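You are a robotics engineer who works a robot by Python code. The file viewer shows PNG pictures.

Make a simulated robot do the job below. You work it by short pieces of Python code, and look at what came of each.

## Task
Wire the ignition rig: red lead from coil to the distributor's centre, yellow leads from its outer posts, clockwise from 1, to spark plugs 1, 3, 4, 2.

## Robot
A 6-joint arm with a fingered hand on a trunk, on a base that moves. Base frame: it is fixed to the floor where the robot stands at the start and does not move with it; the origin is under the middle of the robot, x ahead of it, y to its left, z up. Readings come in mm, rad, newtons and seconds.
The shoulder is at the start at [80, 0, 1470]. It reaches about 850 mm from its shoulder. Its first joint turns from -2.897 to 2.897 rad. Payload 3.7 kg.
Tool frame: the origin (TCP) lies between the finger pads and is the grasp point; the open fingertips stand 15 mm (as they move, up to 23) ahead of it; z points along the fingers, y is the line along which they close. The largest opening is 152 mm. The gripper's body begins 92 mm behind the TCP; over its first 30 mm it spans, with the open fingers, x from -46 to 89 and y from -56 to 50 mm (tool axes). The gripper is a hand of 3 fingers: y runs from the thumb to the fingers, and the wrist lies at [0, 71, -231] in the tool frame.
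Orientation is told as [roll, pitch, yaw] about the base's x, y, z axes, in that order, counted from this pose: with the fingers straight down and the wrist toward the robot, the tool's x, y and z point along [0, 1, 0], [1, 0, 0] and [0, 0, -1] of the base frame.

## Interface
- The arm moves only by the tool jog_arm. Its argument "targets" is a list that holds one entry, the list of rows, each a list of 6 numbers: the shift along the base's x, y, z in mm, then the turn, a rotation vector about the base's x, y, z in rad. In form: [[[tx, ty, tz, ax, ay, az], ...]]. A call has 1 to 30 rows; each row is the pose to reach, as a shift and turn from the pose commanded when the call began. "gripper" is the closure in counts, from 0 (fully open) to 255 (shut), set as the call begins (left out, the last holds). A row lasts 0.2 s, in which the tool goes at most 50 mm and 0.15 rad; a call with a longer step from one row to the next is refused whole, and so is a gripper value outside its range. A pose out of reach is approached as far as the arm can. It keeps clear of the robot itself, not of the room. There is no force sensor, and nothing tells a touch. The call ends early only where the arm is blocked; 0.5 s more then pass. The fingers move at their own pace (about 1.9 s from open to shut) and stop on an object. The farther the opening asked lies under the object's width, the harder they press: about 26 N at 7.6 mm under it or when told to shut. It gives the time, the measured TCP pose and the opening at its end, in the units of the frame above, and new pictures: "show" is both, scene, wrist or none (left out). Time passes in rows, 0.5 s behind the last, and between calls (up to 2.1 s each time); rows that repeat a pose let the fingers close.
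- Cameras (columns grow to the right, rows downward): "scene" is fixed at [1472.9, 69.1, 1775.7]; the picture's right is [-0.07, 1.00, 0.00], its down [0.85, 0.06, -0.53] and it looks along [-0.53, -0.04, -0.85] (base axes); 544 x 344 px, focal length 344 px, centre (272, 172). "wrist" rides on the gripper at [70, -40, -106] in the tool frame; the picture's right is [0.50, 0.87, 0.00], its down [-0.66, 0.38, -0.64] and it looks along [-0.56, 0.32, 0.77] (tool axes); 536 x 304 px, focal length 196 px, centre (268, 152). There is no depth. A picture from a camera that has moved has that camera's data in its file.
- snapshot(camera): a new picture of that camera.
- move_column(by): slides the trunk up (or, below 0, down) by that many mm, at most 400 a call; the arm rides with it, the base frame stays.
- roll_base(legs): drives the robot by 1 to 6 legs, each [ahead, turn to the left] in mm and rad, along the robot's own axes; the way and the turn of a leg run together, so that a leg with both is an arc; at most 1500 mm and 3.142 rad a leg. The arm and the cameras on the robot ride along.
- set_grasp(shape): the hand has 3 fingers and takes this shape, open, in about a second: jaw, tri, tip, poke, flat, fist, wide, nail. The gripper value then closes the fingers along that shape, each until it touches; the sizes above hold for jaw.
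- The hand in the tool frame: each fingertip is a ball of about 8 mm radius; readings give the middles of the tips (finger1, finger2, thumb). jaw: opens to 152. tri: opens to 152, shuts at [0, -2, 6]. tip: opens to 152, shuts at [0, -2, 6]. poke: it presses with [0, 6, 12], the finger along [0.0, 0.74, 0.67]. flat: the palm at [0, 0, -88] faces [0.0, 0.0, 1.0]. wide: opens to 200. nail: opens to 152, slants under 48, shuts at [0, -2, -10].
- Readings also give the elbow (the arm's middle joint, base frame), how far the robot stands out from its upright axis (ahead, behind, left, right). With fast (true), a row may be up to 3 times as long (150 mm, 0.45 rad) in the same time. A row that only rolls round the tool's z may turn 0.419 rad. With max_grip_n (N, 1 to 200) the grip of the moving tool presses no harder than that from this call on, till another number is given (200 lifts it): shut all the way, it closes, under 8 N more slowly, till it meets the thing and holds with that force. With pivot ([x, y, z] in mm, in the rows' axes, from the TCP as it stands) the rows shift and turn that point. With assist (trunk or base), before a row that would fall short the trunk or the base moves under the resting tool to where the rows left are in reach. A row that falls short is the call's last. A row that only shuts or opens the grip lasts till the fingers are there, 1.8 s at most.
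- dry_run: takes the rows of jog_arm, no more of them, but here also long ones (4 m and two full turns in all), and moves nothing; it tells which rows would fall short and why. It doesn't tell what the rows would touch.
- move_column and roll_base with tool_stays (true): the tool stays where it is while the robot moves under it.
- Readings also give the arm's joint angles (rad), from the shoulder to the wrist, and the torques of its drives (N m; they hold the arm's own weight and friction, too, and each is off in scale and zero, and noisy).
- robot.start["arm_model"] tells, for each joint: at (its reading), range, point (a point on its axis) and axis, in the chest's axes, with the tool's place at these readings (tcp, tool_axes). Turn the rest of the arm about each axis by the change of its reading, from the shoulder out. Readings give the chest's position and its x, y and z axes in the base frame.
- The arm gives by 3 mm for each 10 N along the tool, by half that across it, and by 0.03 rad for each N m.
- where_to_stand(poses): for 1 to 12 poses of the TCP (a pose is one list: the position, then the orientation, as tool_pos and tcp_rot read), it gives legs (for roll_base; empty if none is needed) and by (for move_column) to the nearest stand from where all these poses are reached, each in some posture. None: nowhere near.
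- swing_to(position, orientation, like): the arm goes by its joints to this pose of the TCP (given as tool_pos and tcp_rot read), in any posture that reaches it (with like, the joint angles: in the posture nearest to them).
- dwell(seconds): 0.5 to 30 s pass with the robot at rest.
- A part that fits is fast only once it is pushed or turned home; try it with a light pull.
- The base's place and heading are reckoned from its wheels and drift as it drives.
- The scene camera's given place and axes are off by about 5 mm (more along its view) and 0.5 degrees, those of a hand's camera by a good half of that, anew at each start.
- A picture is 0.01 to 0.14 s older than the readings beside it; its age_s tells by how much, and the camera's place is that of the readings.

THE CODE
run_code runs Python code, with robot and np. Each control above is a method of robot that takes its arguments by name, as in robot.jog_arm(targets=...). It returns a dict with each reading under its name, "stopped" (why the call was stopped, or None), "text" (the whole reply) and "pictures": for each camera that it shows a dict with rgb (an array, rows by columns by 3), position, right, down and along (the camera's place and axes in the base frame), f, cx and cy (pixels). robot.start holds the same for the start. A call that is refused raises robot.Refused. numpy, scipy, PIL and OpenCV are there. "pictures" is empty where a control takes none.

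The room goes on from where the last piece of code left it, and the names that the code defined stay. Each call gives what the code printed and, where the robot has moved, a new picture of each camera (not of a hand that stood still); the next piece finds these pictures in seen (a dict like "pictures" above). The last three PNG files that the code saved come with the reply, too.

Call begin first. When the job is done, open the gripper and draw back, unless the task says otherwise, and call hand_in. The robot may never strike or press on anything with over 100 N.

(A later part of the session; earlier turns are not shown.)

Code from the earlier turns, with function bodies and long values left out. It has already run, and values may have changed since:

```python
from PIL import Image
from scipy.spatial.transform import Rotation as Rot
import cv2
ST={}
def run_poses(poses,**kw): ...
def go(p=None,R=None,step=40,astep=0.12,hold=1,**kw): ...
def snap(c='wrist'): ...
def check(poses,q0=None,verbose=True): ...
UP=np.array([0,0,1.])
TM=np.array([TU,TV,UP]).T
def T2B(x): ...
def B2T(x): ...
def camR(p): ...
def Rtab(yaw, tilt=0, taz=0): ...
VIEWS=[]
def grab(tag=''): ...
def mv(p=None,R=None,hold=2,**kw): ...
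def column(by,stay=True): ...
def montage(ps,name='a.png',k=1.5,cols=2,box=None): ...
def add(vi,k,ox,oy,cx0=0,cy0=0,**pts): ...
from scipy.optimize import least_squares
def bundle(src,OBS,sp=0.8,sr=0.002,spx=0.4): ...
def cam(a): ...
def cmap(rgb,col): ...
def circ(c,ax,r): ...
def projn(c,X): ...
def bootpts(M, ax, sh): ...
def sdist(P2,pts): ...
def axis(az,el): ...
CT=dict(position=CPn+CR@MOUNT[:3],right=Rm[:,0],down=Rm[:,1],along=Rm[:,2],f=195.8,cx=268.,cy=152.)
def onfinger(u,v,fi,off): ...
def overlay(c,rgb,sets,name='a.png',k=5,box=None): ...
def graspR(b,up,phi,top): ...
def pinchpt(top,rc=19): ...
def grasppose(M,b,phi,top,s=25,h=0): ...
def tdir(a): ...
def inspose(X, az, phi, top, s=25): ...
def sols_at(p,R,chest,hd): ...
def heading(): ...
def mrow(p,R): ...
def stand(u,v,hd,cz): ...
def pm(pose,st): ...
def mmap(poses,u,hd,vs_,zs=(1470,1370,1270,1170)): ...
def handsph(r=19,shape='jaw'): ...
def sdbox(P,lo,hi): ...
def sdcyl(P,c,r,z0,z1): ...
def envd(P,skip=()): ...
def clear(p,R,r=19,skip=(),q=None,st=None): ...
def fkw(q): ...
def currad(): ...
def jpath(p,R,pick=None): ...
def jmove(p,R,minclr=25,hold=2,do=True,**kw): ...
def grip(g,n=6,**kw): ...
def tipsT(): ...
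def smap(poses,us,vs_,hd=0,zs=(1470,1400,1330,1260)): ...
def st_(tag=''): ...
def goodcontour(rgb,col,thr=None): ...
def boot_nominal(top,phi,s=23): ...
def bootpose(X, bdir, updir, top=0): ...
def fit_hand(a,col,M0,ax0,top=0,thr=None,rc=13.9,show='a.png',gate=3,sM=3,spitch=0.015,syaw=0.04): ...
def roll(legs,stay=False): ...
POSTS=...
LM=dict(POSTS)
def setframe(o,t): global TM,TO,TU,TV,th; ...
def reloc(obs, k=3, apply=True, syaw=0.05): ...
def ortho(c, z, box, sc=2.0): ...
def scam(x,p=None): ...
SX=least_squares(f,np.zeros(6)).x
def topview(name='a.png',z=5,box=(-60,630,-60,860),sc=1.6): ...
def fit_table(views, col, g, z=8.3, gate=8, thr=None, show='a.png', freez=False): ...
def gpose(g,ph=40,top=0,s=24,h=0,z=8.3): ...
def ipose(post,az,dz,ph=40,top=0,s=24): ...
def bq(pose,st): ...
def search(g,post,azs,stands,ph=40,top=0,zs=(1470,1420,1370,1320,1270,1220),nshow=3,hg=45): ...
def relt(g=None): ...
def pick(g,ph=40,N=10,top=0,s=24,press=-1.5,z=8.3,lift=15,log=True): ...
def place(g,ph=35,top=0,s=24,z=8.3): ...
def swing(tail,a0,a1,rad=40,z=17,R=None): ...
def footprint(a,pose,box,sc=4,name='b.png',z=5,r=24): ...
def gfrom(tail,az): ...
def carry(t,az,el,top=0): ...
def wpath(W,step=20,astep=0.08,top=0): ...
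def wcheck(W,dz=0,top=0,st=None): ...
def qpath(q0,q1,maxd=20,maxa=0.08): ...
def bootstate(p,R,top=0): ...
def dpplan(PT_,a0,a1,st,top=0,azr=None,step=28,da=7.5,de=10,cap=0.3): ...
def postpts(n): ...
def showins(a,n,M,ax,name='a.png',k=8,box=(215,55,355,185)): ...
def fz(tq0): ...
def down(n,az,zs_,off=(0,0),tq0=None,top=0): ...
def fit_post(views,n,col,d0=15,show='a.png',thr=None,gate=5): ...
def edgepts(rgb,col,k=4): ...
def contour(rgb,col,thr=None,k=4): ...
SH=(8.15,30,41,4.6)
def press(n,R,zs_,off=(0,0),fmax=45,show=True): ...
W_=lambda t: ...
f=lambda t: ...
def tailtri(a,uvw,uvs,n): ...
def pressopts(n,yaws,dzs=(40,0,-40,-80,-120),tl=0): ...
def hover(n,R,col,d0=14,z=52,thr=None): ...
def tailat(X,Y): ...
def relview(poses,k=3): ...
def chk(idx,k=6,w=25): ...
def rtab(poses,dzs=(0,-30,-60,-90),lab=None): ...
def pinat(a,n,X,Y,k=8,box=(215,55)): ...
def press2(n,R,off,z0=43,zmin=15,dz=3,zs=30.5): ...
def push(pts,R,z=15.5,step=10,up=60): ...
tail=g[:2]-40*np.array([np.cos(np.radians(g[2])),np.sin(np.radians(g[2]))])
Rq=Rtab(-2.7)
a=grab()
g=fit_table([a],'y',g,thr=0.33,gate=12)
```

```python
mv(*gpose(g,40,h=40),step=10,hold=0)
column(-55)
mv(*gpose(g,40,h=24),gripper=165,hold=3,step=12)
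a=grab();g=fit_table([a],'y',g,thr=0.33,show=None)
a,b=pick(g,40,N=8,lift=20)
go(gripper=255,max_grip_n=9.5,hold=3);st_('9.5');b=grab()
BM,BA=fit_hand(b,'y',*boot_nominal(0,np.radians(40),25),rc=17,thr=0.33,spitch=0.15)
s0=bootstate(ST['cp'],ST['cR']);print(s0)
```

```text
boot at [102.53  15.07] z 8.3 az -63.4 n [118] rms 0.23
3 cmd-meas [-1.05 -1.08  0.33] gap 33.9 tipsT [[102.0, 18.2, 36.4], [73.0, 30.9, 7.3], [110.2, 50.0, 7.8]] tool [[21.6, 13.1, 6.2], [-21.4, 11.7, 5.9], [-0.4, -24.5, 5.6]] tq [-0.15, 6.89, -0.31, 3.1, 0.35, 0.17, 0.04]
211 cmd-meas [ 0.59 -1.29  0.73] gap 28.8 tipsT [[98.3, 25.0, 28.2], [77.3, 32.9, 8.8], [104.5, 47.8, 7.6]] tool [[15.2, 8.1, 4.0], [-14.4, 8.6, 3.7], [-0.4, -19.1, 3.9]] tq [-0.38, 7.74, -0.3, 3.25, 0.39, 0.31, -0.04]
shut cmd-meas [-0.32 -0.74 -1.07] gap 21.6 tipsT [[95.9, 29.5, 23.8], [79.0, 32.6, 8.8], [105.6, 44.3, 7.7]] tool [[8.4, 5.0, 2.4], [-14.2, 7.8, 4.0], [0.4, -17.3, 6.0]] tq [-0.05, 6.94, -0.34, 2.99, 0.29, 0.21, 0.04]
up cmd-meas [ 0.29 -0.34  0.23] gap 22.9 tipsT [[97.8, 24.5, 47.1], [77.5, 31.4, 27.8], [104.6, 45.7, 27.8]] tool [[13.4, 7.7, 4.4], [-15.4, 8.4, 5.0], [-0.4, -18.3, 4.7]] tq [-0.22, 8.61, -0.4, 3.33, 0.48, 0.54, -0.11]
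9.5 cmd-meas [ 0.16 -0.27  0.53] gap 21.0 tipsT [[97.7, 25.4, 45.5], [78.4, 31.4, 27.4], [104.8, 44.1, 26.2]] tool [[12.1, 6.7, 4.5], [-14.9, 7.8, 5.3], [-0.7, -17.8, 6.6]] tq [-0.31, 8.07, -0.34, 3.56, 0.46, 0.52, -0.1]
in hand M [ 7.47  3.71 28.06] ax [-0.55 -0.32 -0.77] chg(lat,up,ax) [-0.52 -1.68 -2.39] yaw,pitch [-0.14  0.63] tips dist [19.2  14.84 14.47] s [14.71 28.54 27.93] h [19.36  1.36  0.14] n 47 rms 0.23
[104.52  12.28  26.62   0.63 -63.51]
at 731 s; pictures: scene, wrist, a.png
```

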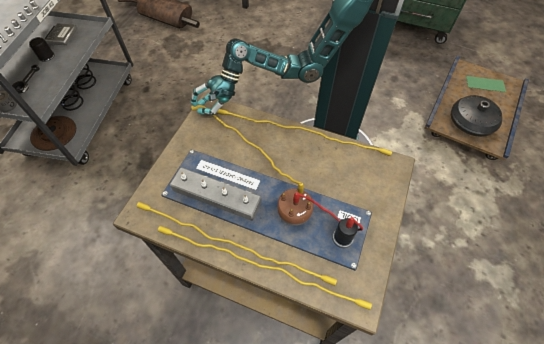

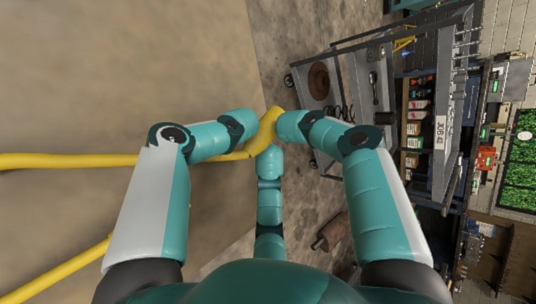

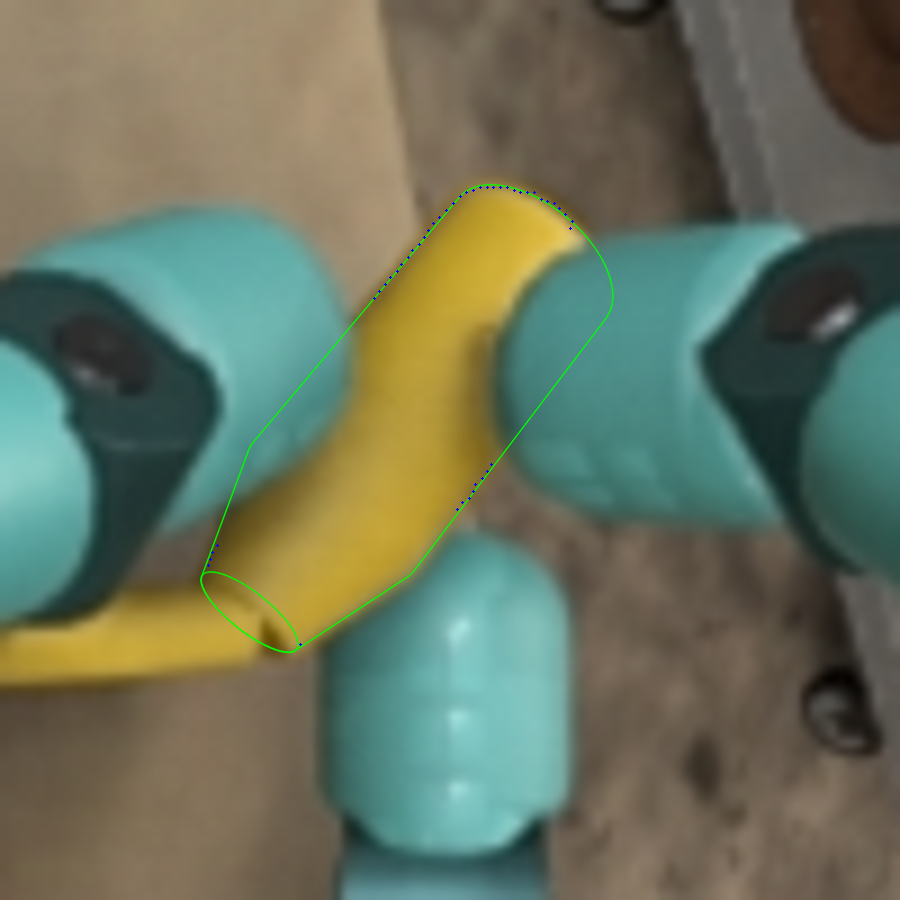

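```python
W=np.array([[*s0[:3],296.5,0],[160,20,30,295,0],[215,45,32,300,0],[240,120,34,305,0]])
wcheck(W)
Ps=wpath(W,step=12);print(check(Ps) is not None)
run_poses(Ps+[Ps[-1]]*2);st_('mid')
b=grab();fit_hand(b,'y',BM,BA,rc=17,thr=0.33,spitch=0.15);topview('b.png')
```

```text
[(0.44, (18.6, 'table')), (0.53, (22.0, 'table')), (0.56, (24.0, 'table')), (0.52, (25.0, 'plate'))]
ok; min margin 0.45 end [ 0.66  0.36  0.    1.74  0.43 -1.48  1.18]
True
mid cmd-meas [-2.68 -0.56  1.31] gap 20.8 tipsT [[234.0, 132.4, 51.9], [213.6, 134.5, 34.1], [237.7, 151.6, 35.2]] tool [[12.1, 6.7, 4.5], [-14.9, 9.0, 5.4], [0.6, -16.2, 4.7]] tq [0.03, 9.1, -0.14, 3.58, 0.42, 0.54, -0.13]
in hand M [ 6.78  2.96 29.04] ax [-0.55 -0.28 -0.79] chg(lat,up,ax) [-0.3  -1.37 -0.14] yaw,pitch [2.01 1.44] tips dist [20.19 15.28 14.77] s [15.38 28.83 27.92] h [20.57  2.78  3.92] n 47 rms 0.11
at 735 s; pictures: scene, wrist, a.png, b.png
```

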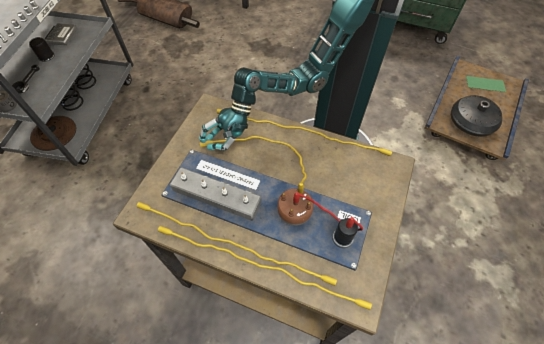

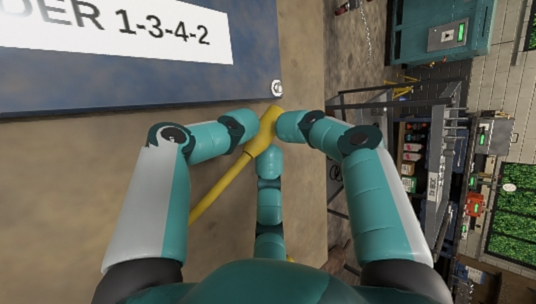

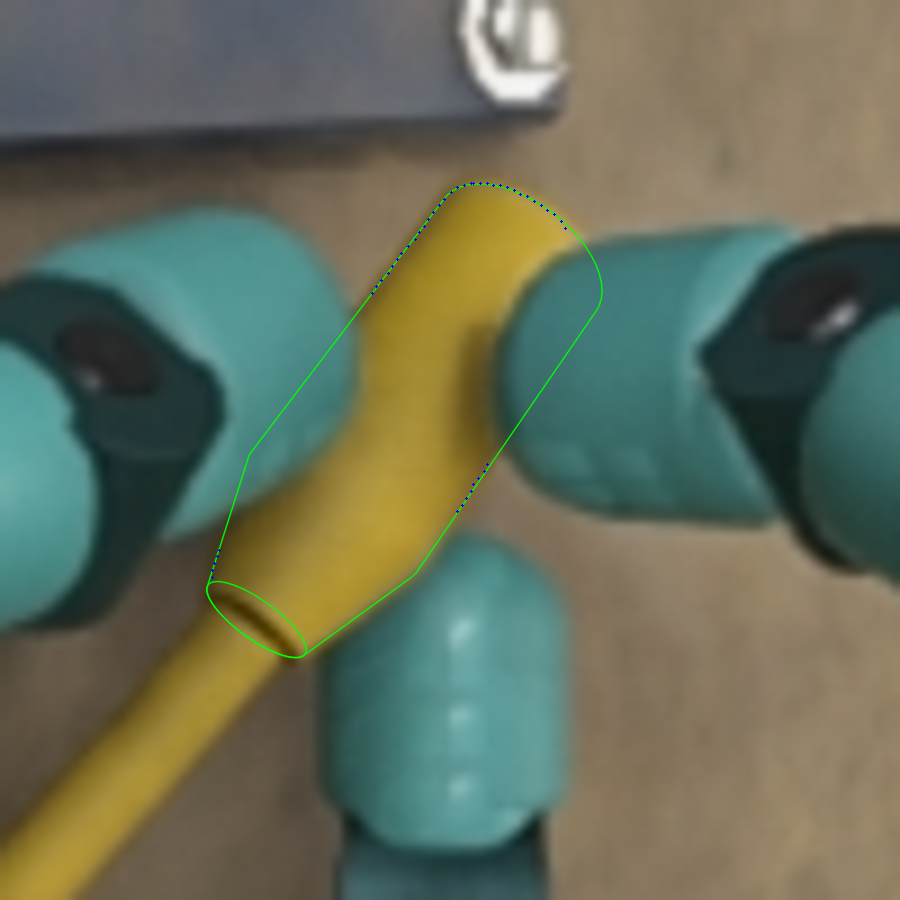

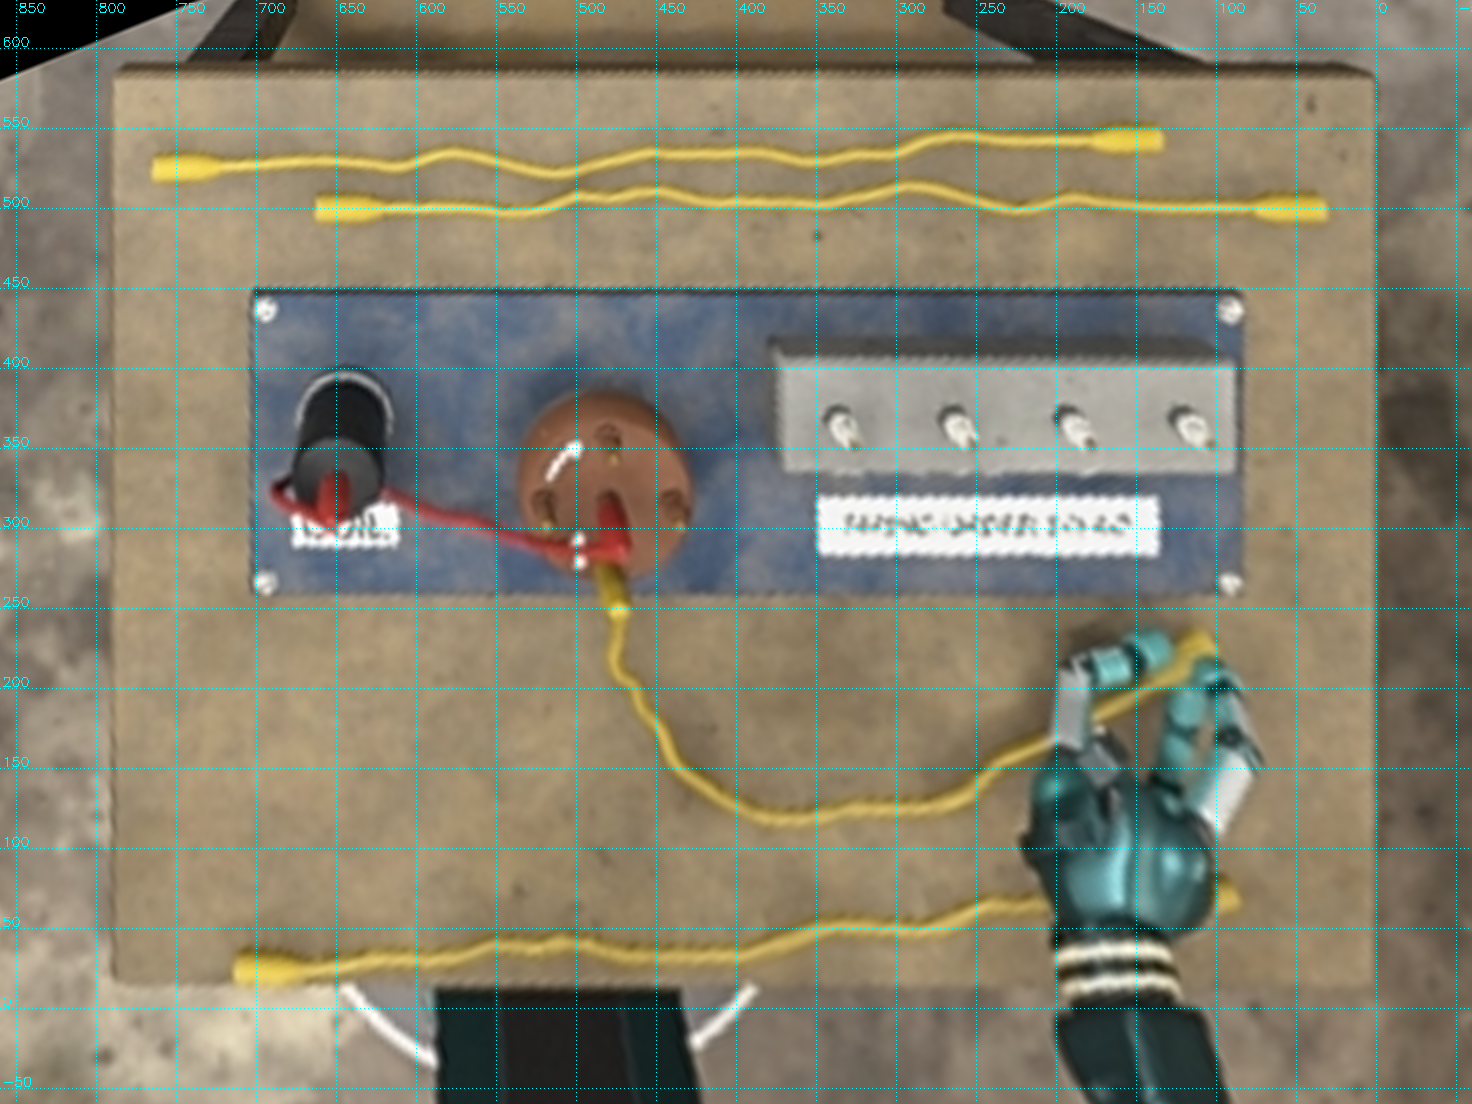

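```python
s0=bootstate(ST['cp'],ST['cR']);print(s0)
W=dpplan([s0[:3],(285,170,95),(330,290,130),(360,340,128),(387.1,349.1,108)],(305,0),(245,90),(ST['chest'],heading()),azr=(245,335),step=20,cap=0.25)
wcheck(W)
```

```text
[240. 120.  34.  -0. -55.]
min margin 0.24 az [305.0, 305.0, 305.0, 305.0, 298.0, 290.0, 290.0, 282.0, 275.0, 275.0, 275.0, 275.0, 275.0, 275.0, 268.0, 260.0, 252.0, 245.0] el [0.0, 0.0, 0.0, 0.0, 0.0, 10.0, 20.0, 30.0, 40.0, 40.0, 50.0, 50.0, 50.0, 50.0, 60.0, 70.0, 80.0, 90.0] clear (25.0, 'plate')
[(0.52, (25.0, 'plate')), (0.5, (32.5, 'plate')), (0.48, (43.4, 'plate')), (0.45, (55.6, 'plate')), (0.48, (67.8, 'plate')), (0.36, (72.8, 'block')), (0.25, (75.5, 'block')), (0.24, (74.5, 'P3')), (0.27, (72.3, 'P2')), (0.27, (68.4, 'P2')), (0.28, (68.4, 'P2')), (0.28, (68.6, 'P2')), (0.29, (72.8, 'P2')), (0.31, (67.1, 'P1')), (0.41, (62.9, 'P1')), (0.37, (60.9, 'P1')), (0.3, (45.1, 'P1')), (0.24, (29.3, 'P1'))]
at 735 s; pictures: none, as the robot has not moved
```

```python
Ps=wpath(W,step=13,astep=0.06);print(len(Ps),check(Ps) is not None)
run_poses(Ps+[Ps[-1]]*3);st_('over')
a=grab()
BM2,BA2=fit_hand(a,'y',BM,BA,rc=17,thr=0.33,spitch=0.15,show='b.png')
showins(a,'P1',BM2,BA2);
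```

```text
ok; min margin 0.24 end [ 0.5   0.91  0.    0.98  0.97 -1.21  2.76]
51 True
over cmd-meas [ 1.82 -0.22 -1.79] gap 19.3 tipsT [[377.1, 332.5, 128.0], [371.7, 353.7, 138.5], [397.9, 342.4, 138.0]] tool [[9.9, 5.4, 2.1], [-14.2, 7.5, 4.6], [-0.1, -17.3, 5.8]] tq [-0.68, 12.88, -0.37, 3.96, 0.9, 0.37, 0.16]
in hand M [ 6.7   5.03 28.62] ax [-0.5  -0.36 -0.79] chg(lat,up,ax) [ 1.53 -0.36 -0.44] yaw,pitch [-3.23  1.53] tips dist [18.61 14.36 14.25] s [19.17 28.52 29.37] h [19.11  2.17  1.32] n 38 rms 0.44
mouth-post [-2.34  0.81 25.07] axis [ 0.03 -0.05  1.  ]
at 747 s; pictures: scene, wrist, b.png, a.png
```

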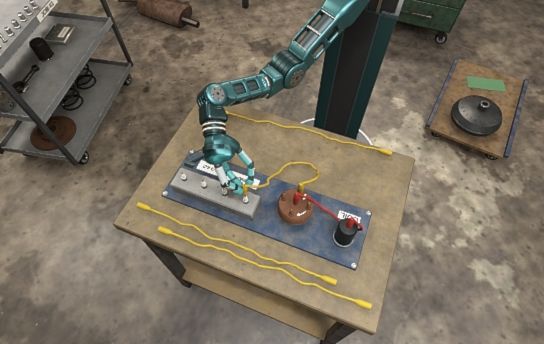

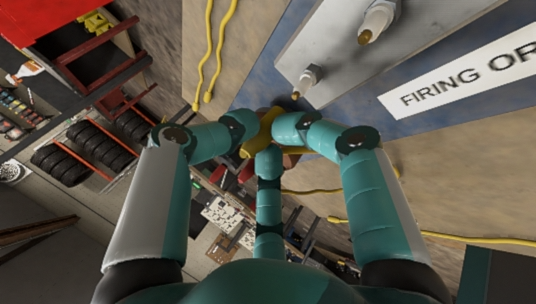

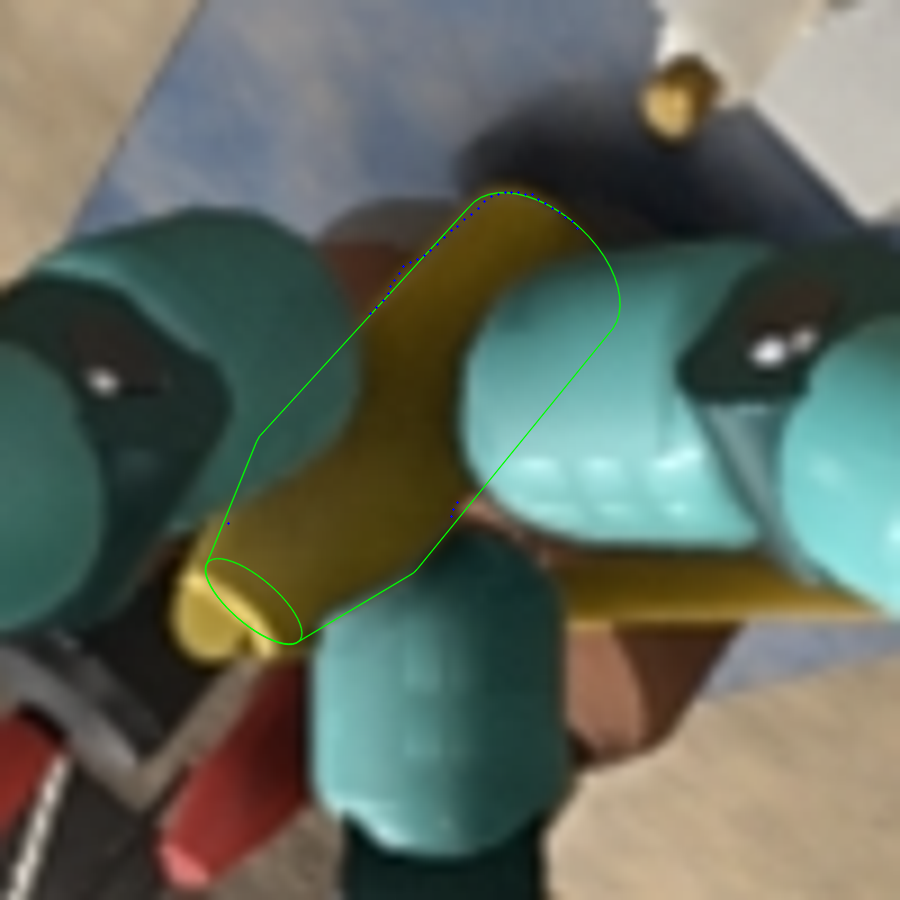

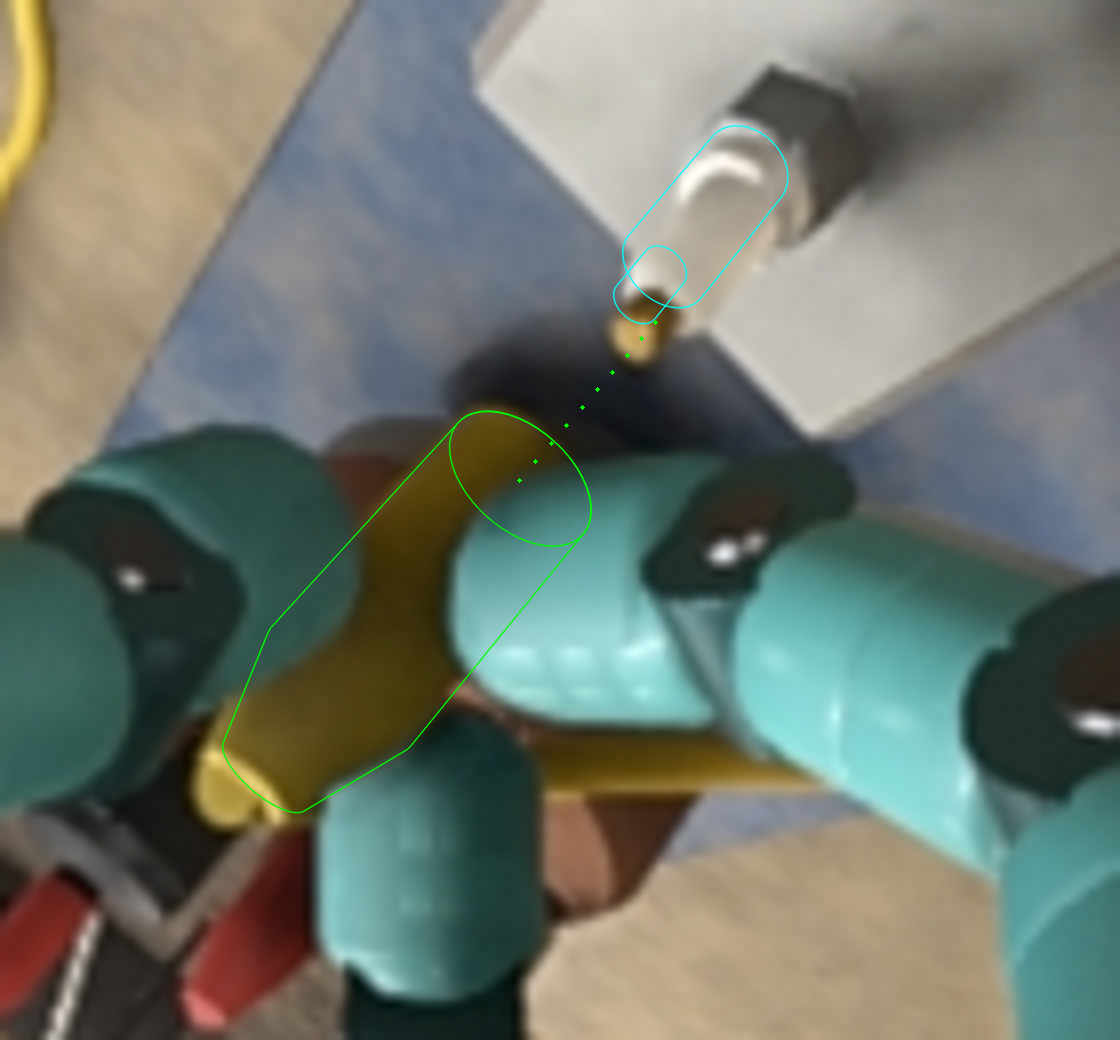

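```python
va=len(VIEWS)-1;print(va)
c=cam(a);im=cv2.resize(a['rgb'][0:150,230:430],None,fx=8,fy=8,interpolation=cv2.INTER_CUBIC)
for n in ('P1','P2'):
    x=(projn(c,T2B(POSTS[n]))[0]-[230,0])*8;cv2.circle(im,(int(x[0]),int(x[1])),3,(0,255,0),-1);print(n,x)
Image.fromarray(im).save('a.png')
print(B2T(c['position']),c['along']@TM)
```

```text
167
P1 [515.59 742.66]
P2 [1064.28  261.24]
[401.48 221.17 195.56] [-0.19  0.9  -0.39]
at 747 s; pictures: a.png
```

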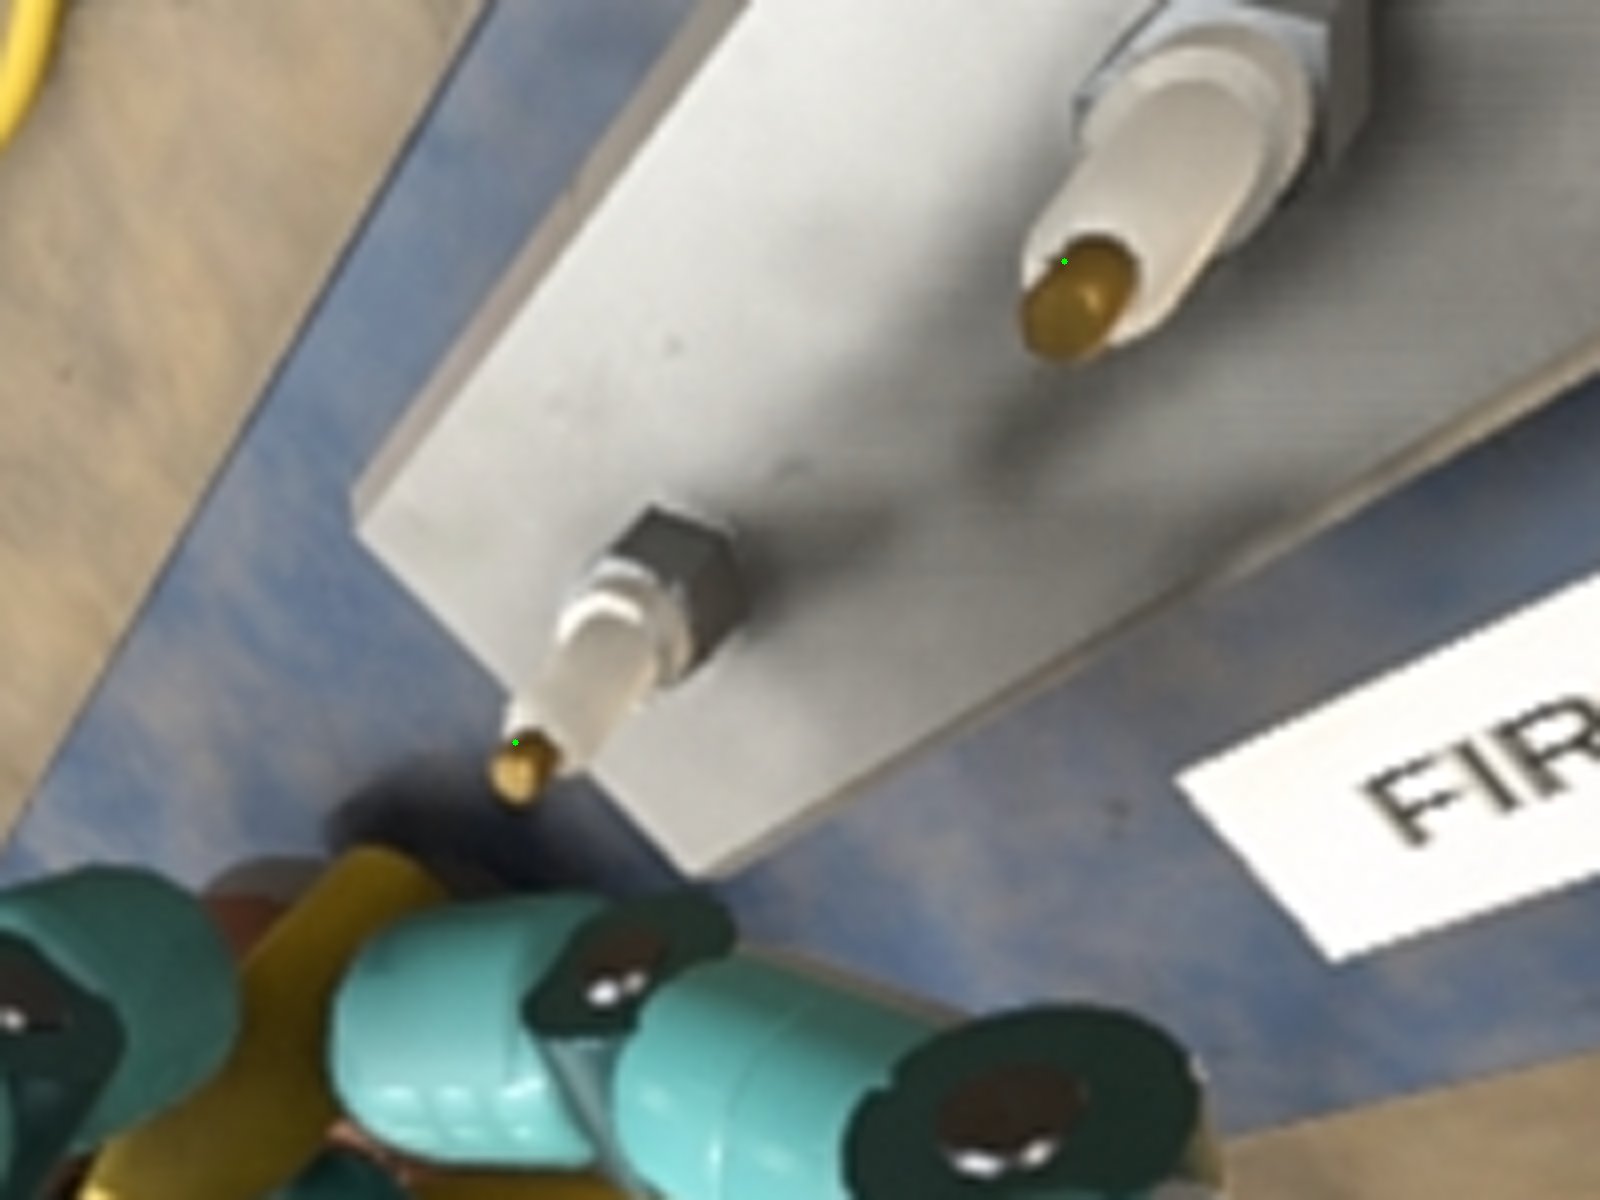

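```python
def locoff(a,obs,k=8,o=(0,0),sd=(4,4,2),srot=0.004):
    c=cam(a)
    def f(x):
        R=Rot.from_rotvec(x[3:]).as_matrix();p0=T2B(POSTS[list(obs)[0]]) if list(obs)[0] in POSTS else T2B(LM[list(obs)[0]])
        return np.r_[np.concatenate([(projn(c,p0+R@(T2B(LM[n])-p0)+TM@x[:3])[0]-(np.array(uv)/k+o))/0.3 for n,uv in obs.items()]),x[:3]/np.array(sd),x[3:]/srot]
    r=least_squares(f,np.zeros(6));C=np.linalg.inv(r.jac.T@r.jac)
    print('offset',r.x[:3],'+-',np.sqrt(np.diag(C))[:3],'res px',r.fun[:2*len(obs)]*0.3);return r.x[:3]
d=locoff(a,{'P1':(514,781),'P2':(1060,322)},8,(230,0))
```

```text
offset [-2.48  1.07  2.63] +- [0.22 0.49 0.64] res px [ 0.04 -0.12 -0.01  0.05]
at 747 s; pictures: none, as the robot has not moved
```

```python
def showins2(a,n,M,ax,d,name='a.png',k=8,box=(215,55,355,185)):
    c=cam(a);Rw=camR(c)@camR(CT).T;tw=c['position']-Rw@CT['position']
    sets=[(bootpts(M,ax,SH)@Rw.T+tw,(0,255,0),True),(circ(M,ax,SH[0])@Rw.T+tw,(0,255,0),True),(np.array([M-ax*t for t in range(0,30,3)])@Rw.T+tw,(0,255,0),False)]+[(p+TM@d,(0,255,255),True) for p in postpts(n)]
    rel=B2T(Rw@M+tw)-POSTS[n]-d;ST['rel']=rel
    print('mouth-pin',rel.round(1),'axis',((Rw@ax)@TM).round(2))
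    return overlay(c,(255*(a['rgb']/255.)**0.8).astype(np.uint8),sets,name,k,box)
def down2(n,az,zs_,d,tq0=None,gain=0.6):
    ims=[];d=np.array(d,float);cor=ST.setdefault('cor',np.zeros(3))
    for z in zs_:
        mv(*carry(np.array(POSTS[n])+d+[0,0,z]+cor,az,90),step=3,astep=0.04,hold=2);a=grab()
        if tq0 is None:tq0=np.array(ST['r']['joint torques'])
        print('z',z,'cor',cor[:2].round(1),'err',((ST['p']-ST['cp'])@TM).round(1),'F',fz(tq0).round(1),'r',np.hypot(*np.array(ST['r']['fingertips'])[:,:2].T).round(1),end=' ')
        ims.append(showins2(a,n,BM,BA,d,None,5,(225,75,335,185)))
        if z>-6:cor[:2]=np.clip(cor[:2]-gain*ST['rel'][:2],-3,3)
    while len(ims)%3:ims.append(ims[0]*0)
    Image.fromarray(np.vstack([np.hstack(ims[i:i+3]) for i in range(0,len(ims),3)])).save('a.png')
    return tq0
BM,BA=BM2,BA2;ST['cor']=np.zeros(3)
tq=down2('P1',245,[15,11,8],d)
a=VIEWS[-1];BM2,BA2=fit_hand(a,'y',BM,BA,rc=17.5,thr=0.3,spitch=0.15,show=None);showins2(a,'P1',BM2,BA2,d,'b.png');
```

```text
z 15 cor [0. 0.] err [ 0.   1.5 -0.9] F [0. 0. 0.] r [11.3 16.1 17.3] mouth-pin [-0.1  1.  14.2] axis [-0.01 -0.    1.  ]
z 11 cor [ 0.  -0.6] err [ 0.6  1.5 -0.4] F [-0.1 -0.   0.3] r [11.3 16.1 17.3] mouth-pin [ 0.5  0.4 10.8] axis [-0.01 -0.    1.  ]
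z 8 cor [-0.3 -0.9] err [-0.   0.7 -1.7] F [-0.3 -0.2  0.5] r [11.3 16.1 17.3] mouth-pin [ 0.2 -0.8  6.6] axis [-0.01 -0.    1.  ]
in hand M [ 7.7   5.28 26.04] ax [-0.55 -0.38 -0.74] chg(lat,up,ax) [-0.09  2.37  1.44] yaw,pitch [ 0.15 -3.89] tips dist [17.4  14.36 14.2 ] s [16.59 27.17 27.91] h [16.23 -1.6  -1.19] n 41 rms 0.47
mouth-pin [-0.7 -3.   8. ] axis [0.02 0.06 1.  ]
at 750 s; pictures: scene, wrist, a.png, b.png
```

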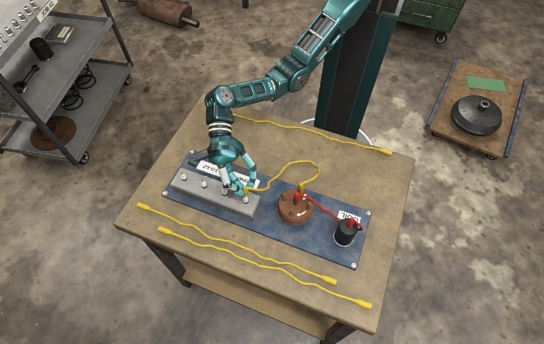

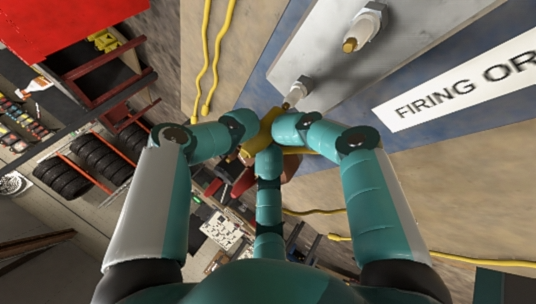

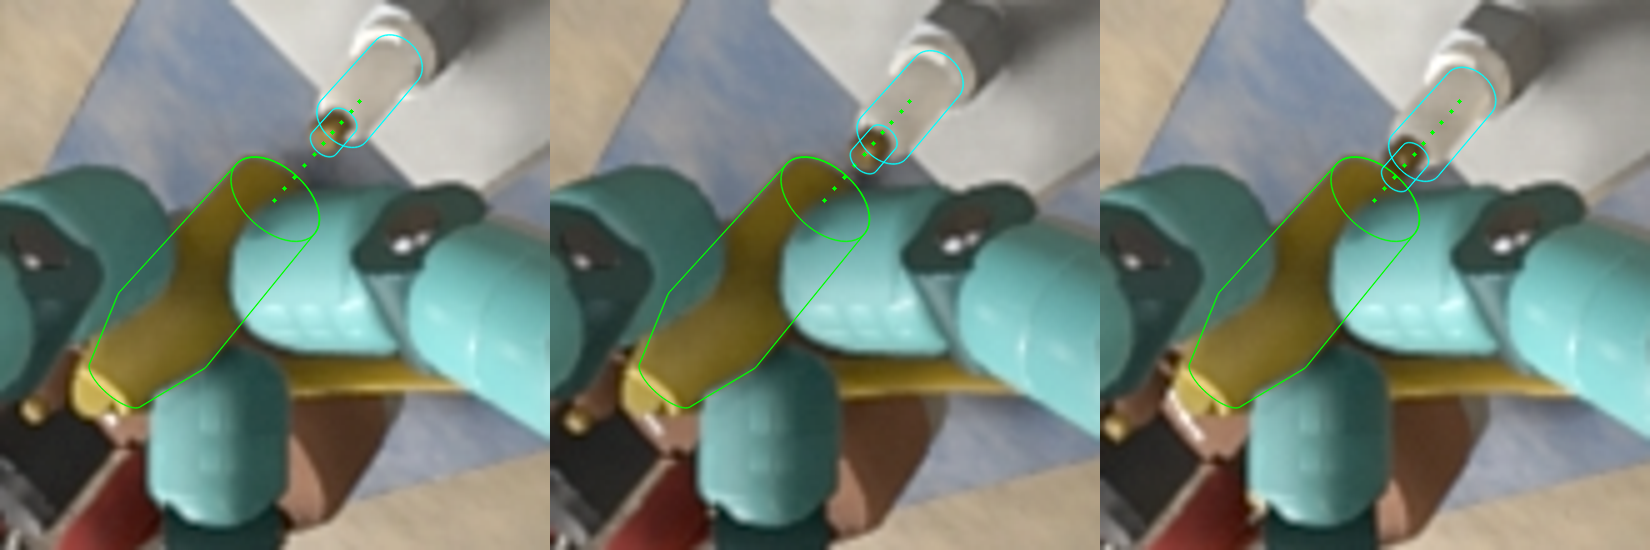

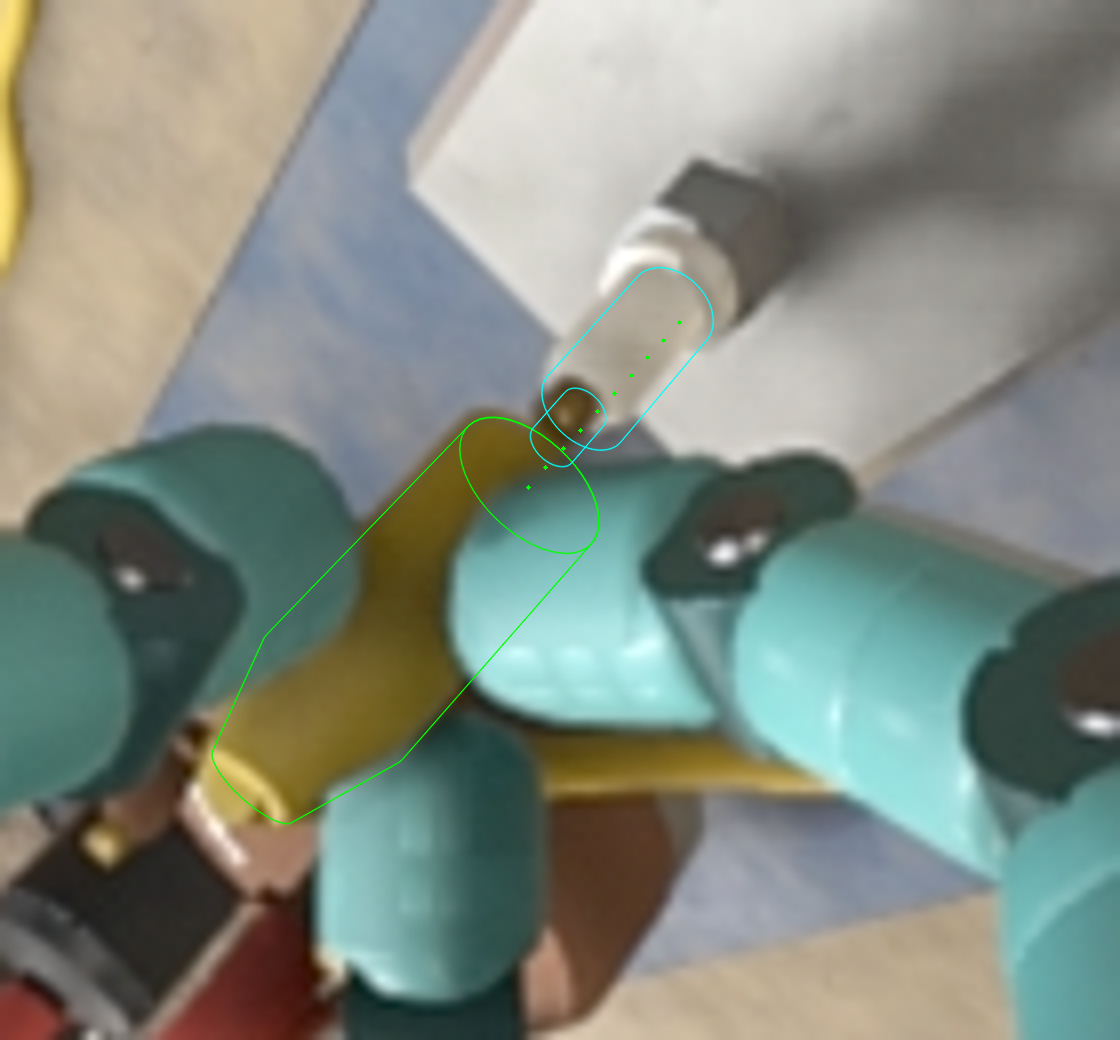

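```python
BM=0.7*BM+0.3*BM2;BA=0.7*BA+0.3*BA2;BA/=np.linalg.norm(BA)
ST['cor']=np.array([-0.3,-0.6,0])
down2('P1',245,[4,0,-4,-7,-10],d,tq0=tq);
```

```text
z 4 cor [-0.3 -0.6] err [ 0.3  0.  -1.3] F [-0.3 -0.3  0.6] r [11.3 16.1 17.3] mouth-pin [ 0.1 -0.9  2.5] axis [-0.  0.  1.]
z 0 cor [-0.4 -0. ] err [-1.9  1.4 -1.6] F [ 0.  -0.2  0.3] r [11.3 16.1 17.3] mouth-pin [-1.7  0.7 -1.5] axis [-0.  0.  1.]
z -4 cor [ 0.7 -0.5] err [-0.4  1.6 -0.1] F [-0.3 -0.5  0.7] r [11.3 16.1 17.3] mouth-pin [ 0.2  0.5 -4.2] axis [-0.  0.  1.]
z -7 cor [ 0.6 -0.7] err [-0.2  2.  -1.2] F [ 0.1 -0.1  0.2] r [11.3 16.1 17.3] mouth-pin [ 1.   0.8 -8.2] axis [-0.  0.  1.]
z -10 cor [ 0.6 -0.7] err [1.3 1.5 0.6] F [-0.1 -0.   1.2] r [11.3 16.1 17.3] mouth-pin [ 1.9  0.3 -9.2] axis [-0.  0.  1.]
at 754 s; pictures: scene, wrist, a.png
```

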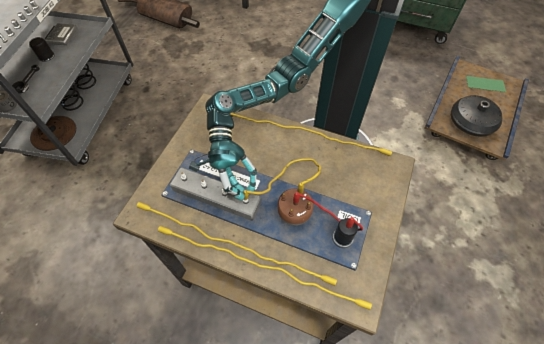

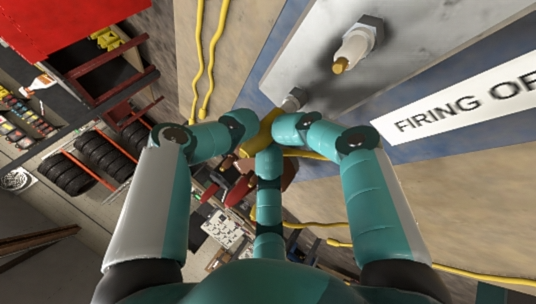

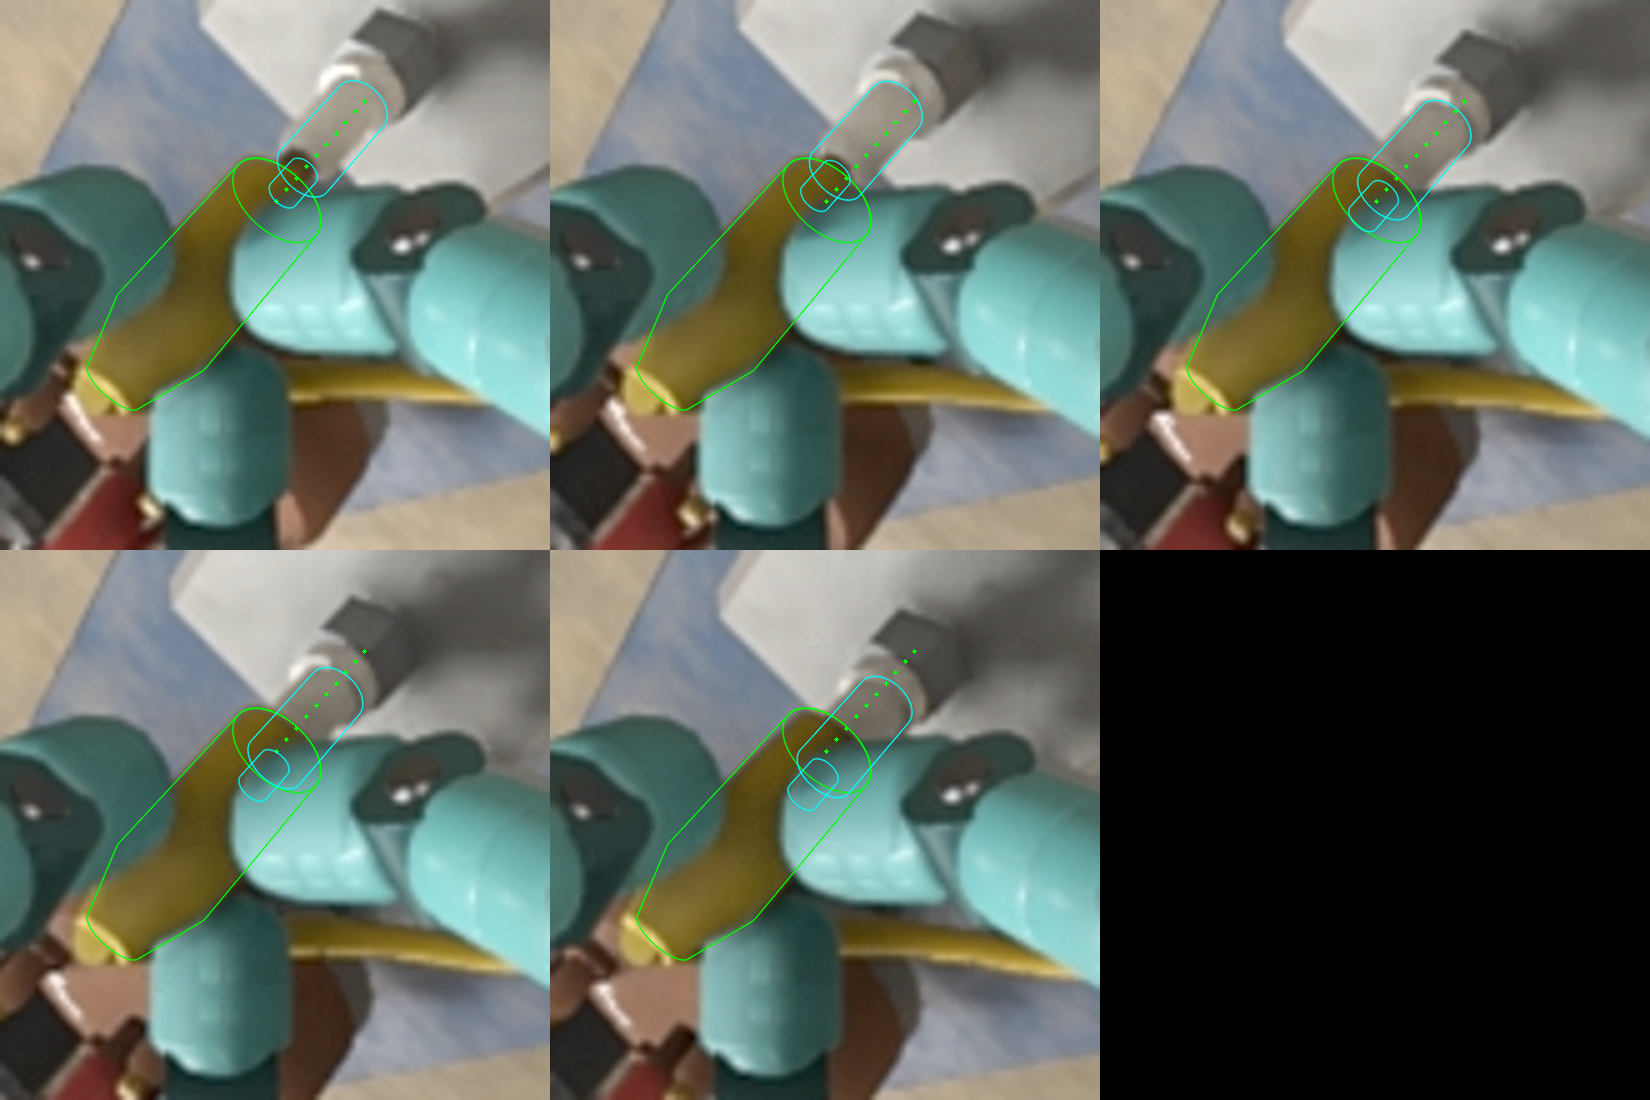

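```python
ST['cor']=np.array([-0.4,-0.9,0])
down2('P1',245,[-12,-14.5,-17],d,tq0=tq);
```

```text
z -12 cor [-0.4 -0.9] err [1.8 0.6 0.5] F [0.2 0.1 2.1] r [11.3 16.1 17.3] mouth-pin [  1.3  -0.2 -11. ] axis [-0.01  0.    1.  ]
z -14.5 cor [-0.4 -0.9] err [ 0.1  1.  -0. ] F [-0.3 -0.1  1.8] r [10.2 14.6 14.5] mouth-pin [ -0.3  -0.3 -14.4] axis [-0.01 -0.    1.  ]
z -17 cor [-0.4 -0.9] err [0.1 1.6 2.1] F [-0.9 -0.7  3.2] r [ 4.3 14.6 12.7] mouth-pin [ -0.2   0.2 -14.8] axis [-0.01 -0.    1.  ]
at 757 s; pictures: scene, wrist, a.png
```

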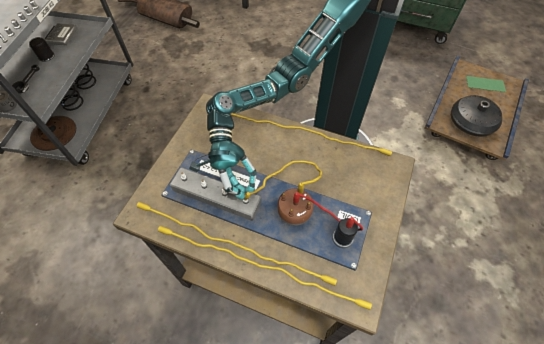

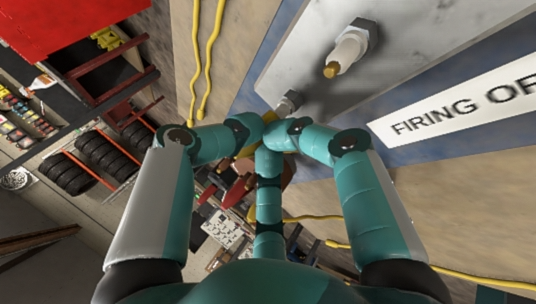

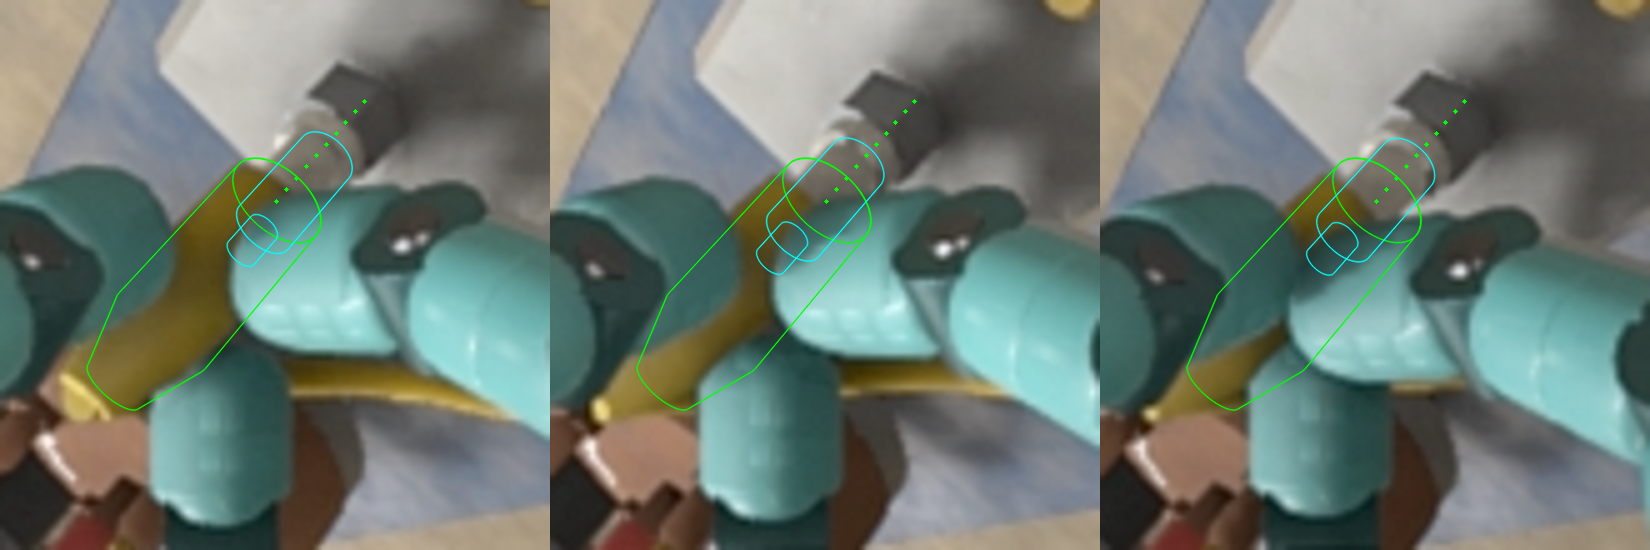

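```python
a=grab();st_('now');print(tipsT()-POSTS['P1']-d)
Image.fromarray(cv2.resize((255*(a['rgb'][70:180,210:330]/255.)**0.7).astype(np.uint8),None,fx=9,fy=9,interpolation=cv2.INTER_CUBIC)).save('a.png')
s=snap('scene');c=scam(SX,s);x=projn(c,T2B(POSTS['P1']))[0];print(x)
Image.fromarray(cv2.resize(c['rgb'][165:220,215:285],None,fx=16,fy=16,interpolation=cv2.INTER_CUBIC)).save('b.png')
```

```text
now cmd-meas [-0.14 -1.58 -2.05] gap 15.8 tipsT [[377.5, 338.6, 95.9], [371.6, 355.2, 98.9], [391.9, 342.6, 100.4]] tool [[3.8, 2.1, 0.2], [-12.7, 7.3, 4.8], [0.3, -12.7, 3.7]] tq [-0.91, 11.24, -0.3, 2.79, 0.51, 0.21, -0.03]
[[ -7.12 -11.61   9.22]
 [-12.99   5.02  12.26]
 [  7.24  -7.57  13.82]]
[247.37 191.87]
at 757 s; pictures: a.png, b.png
```

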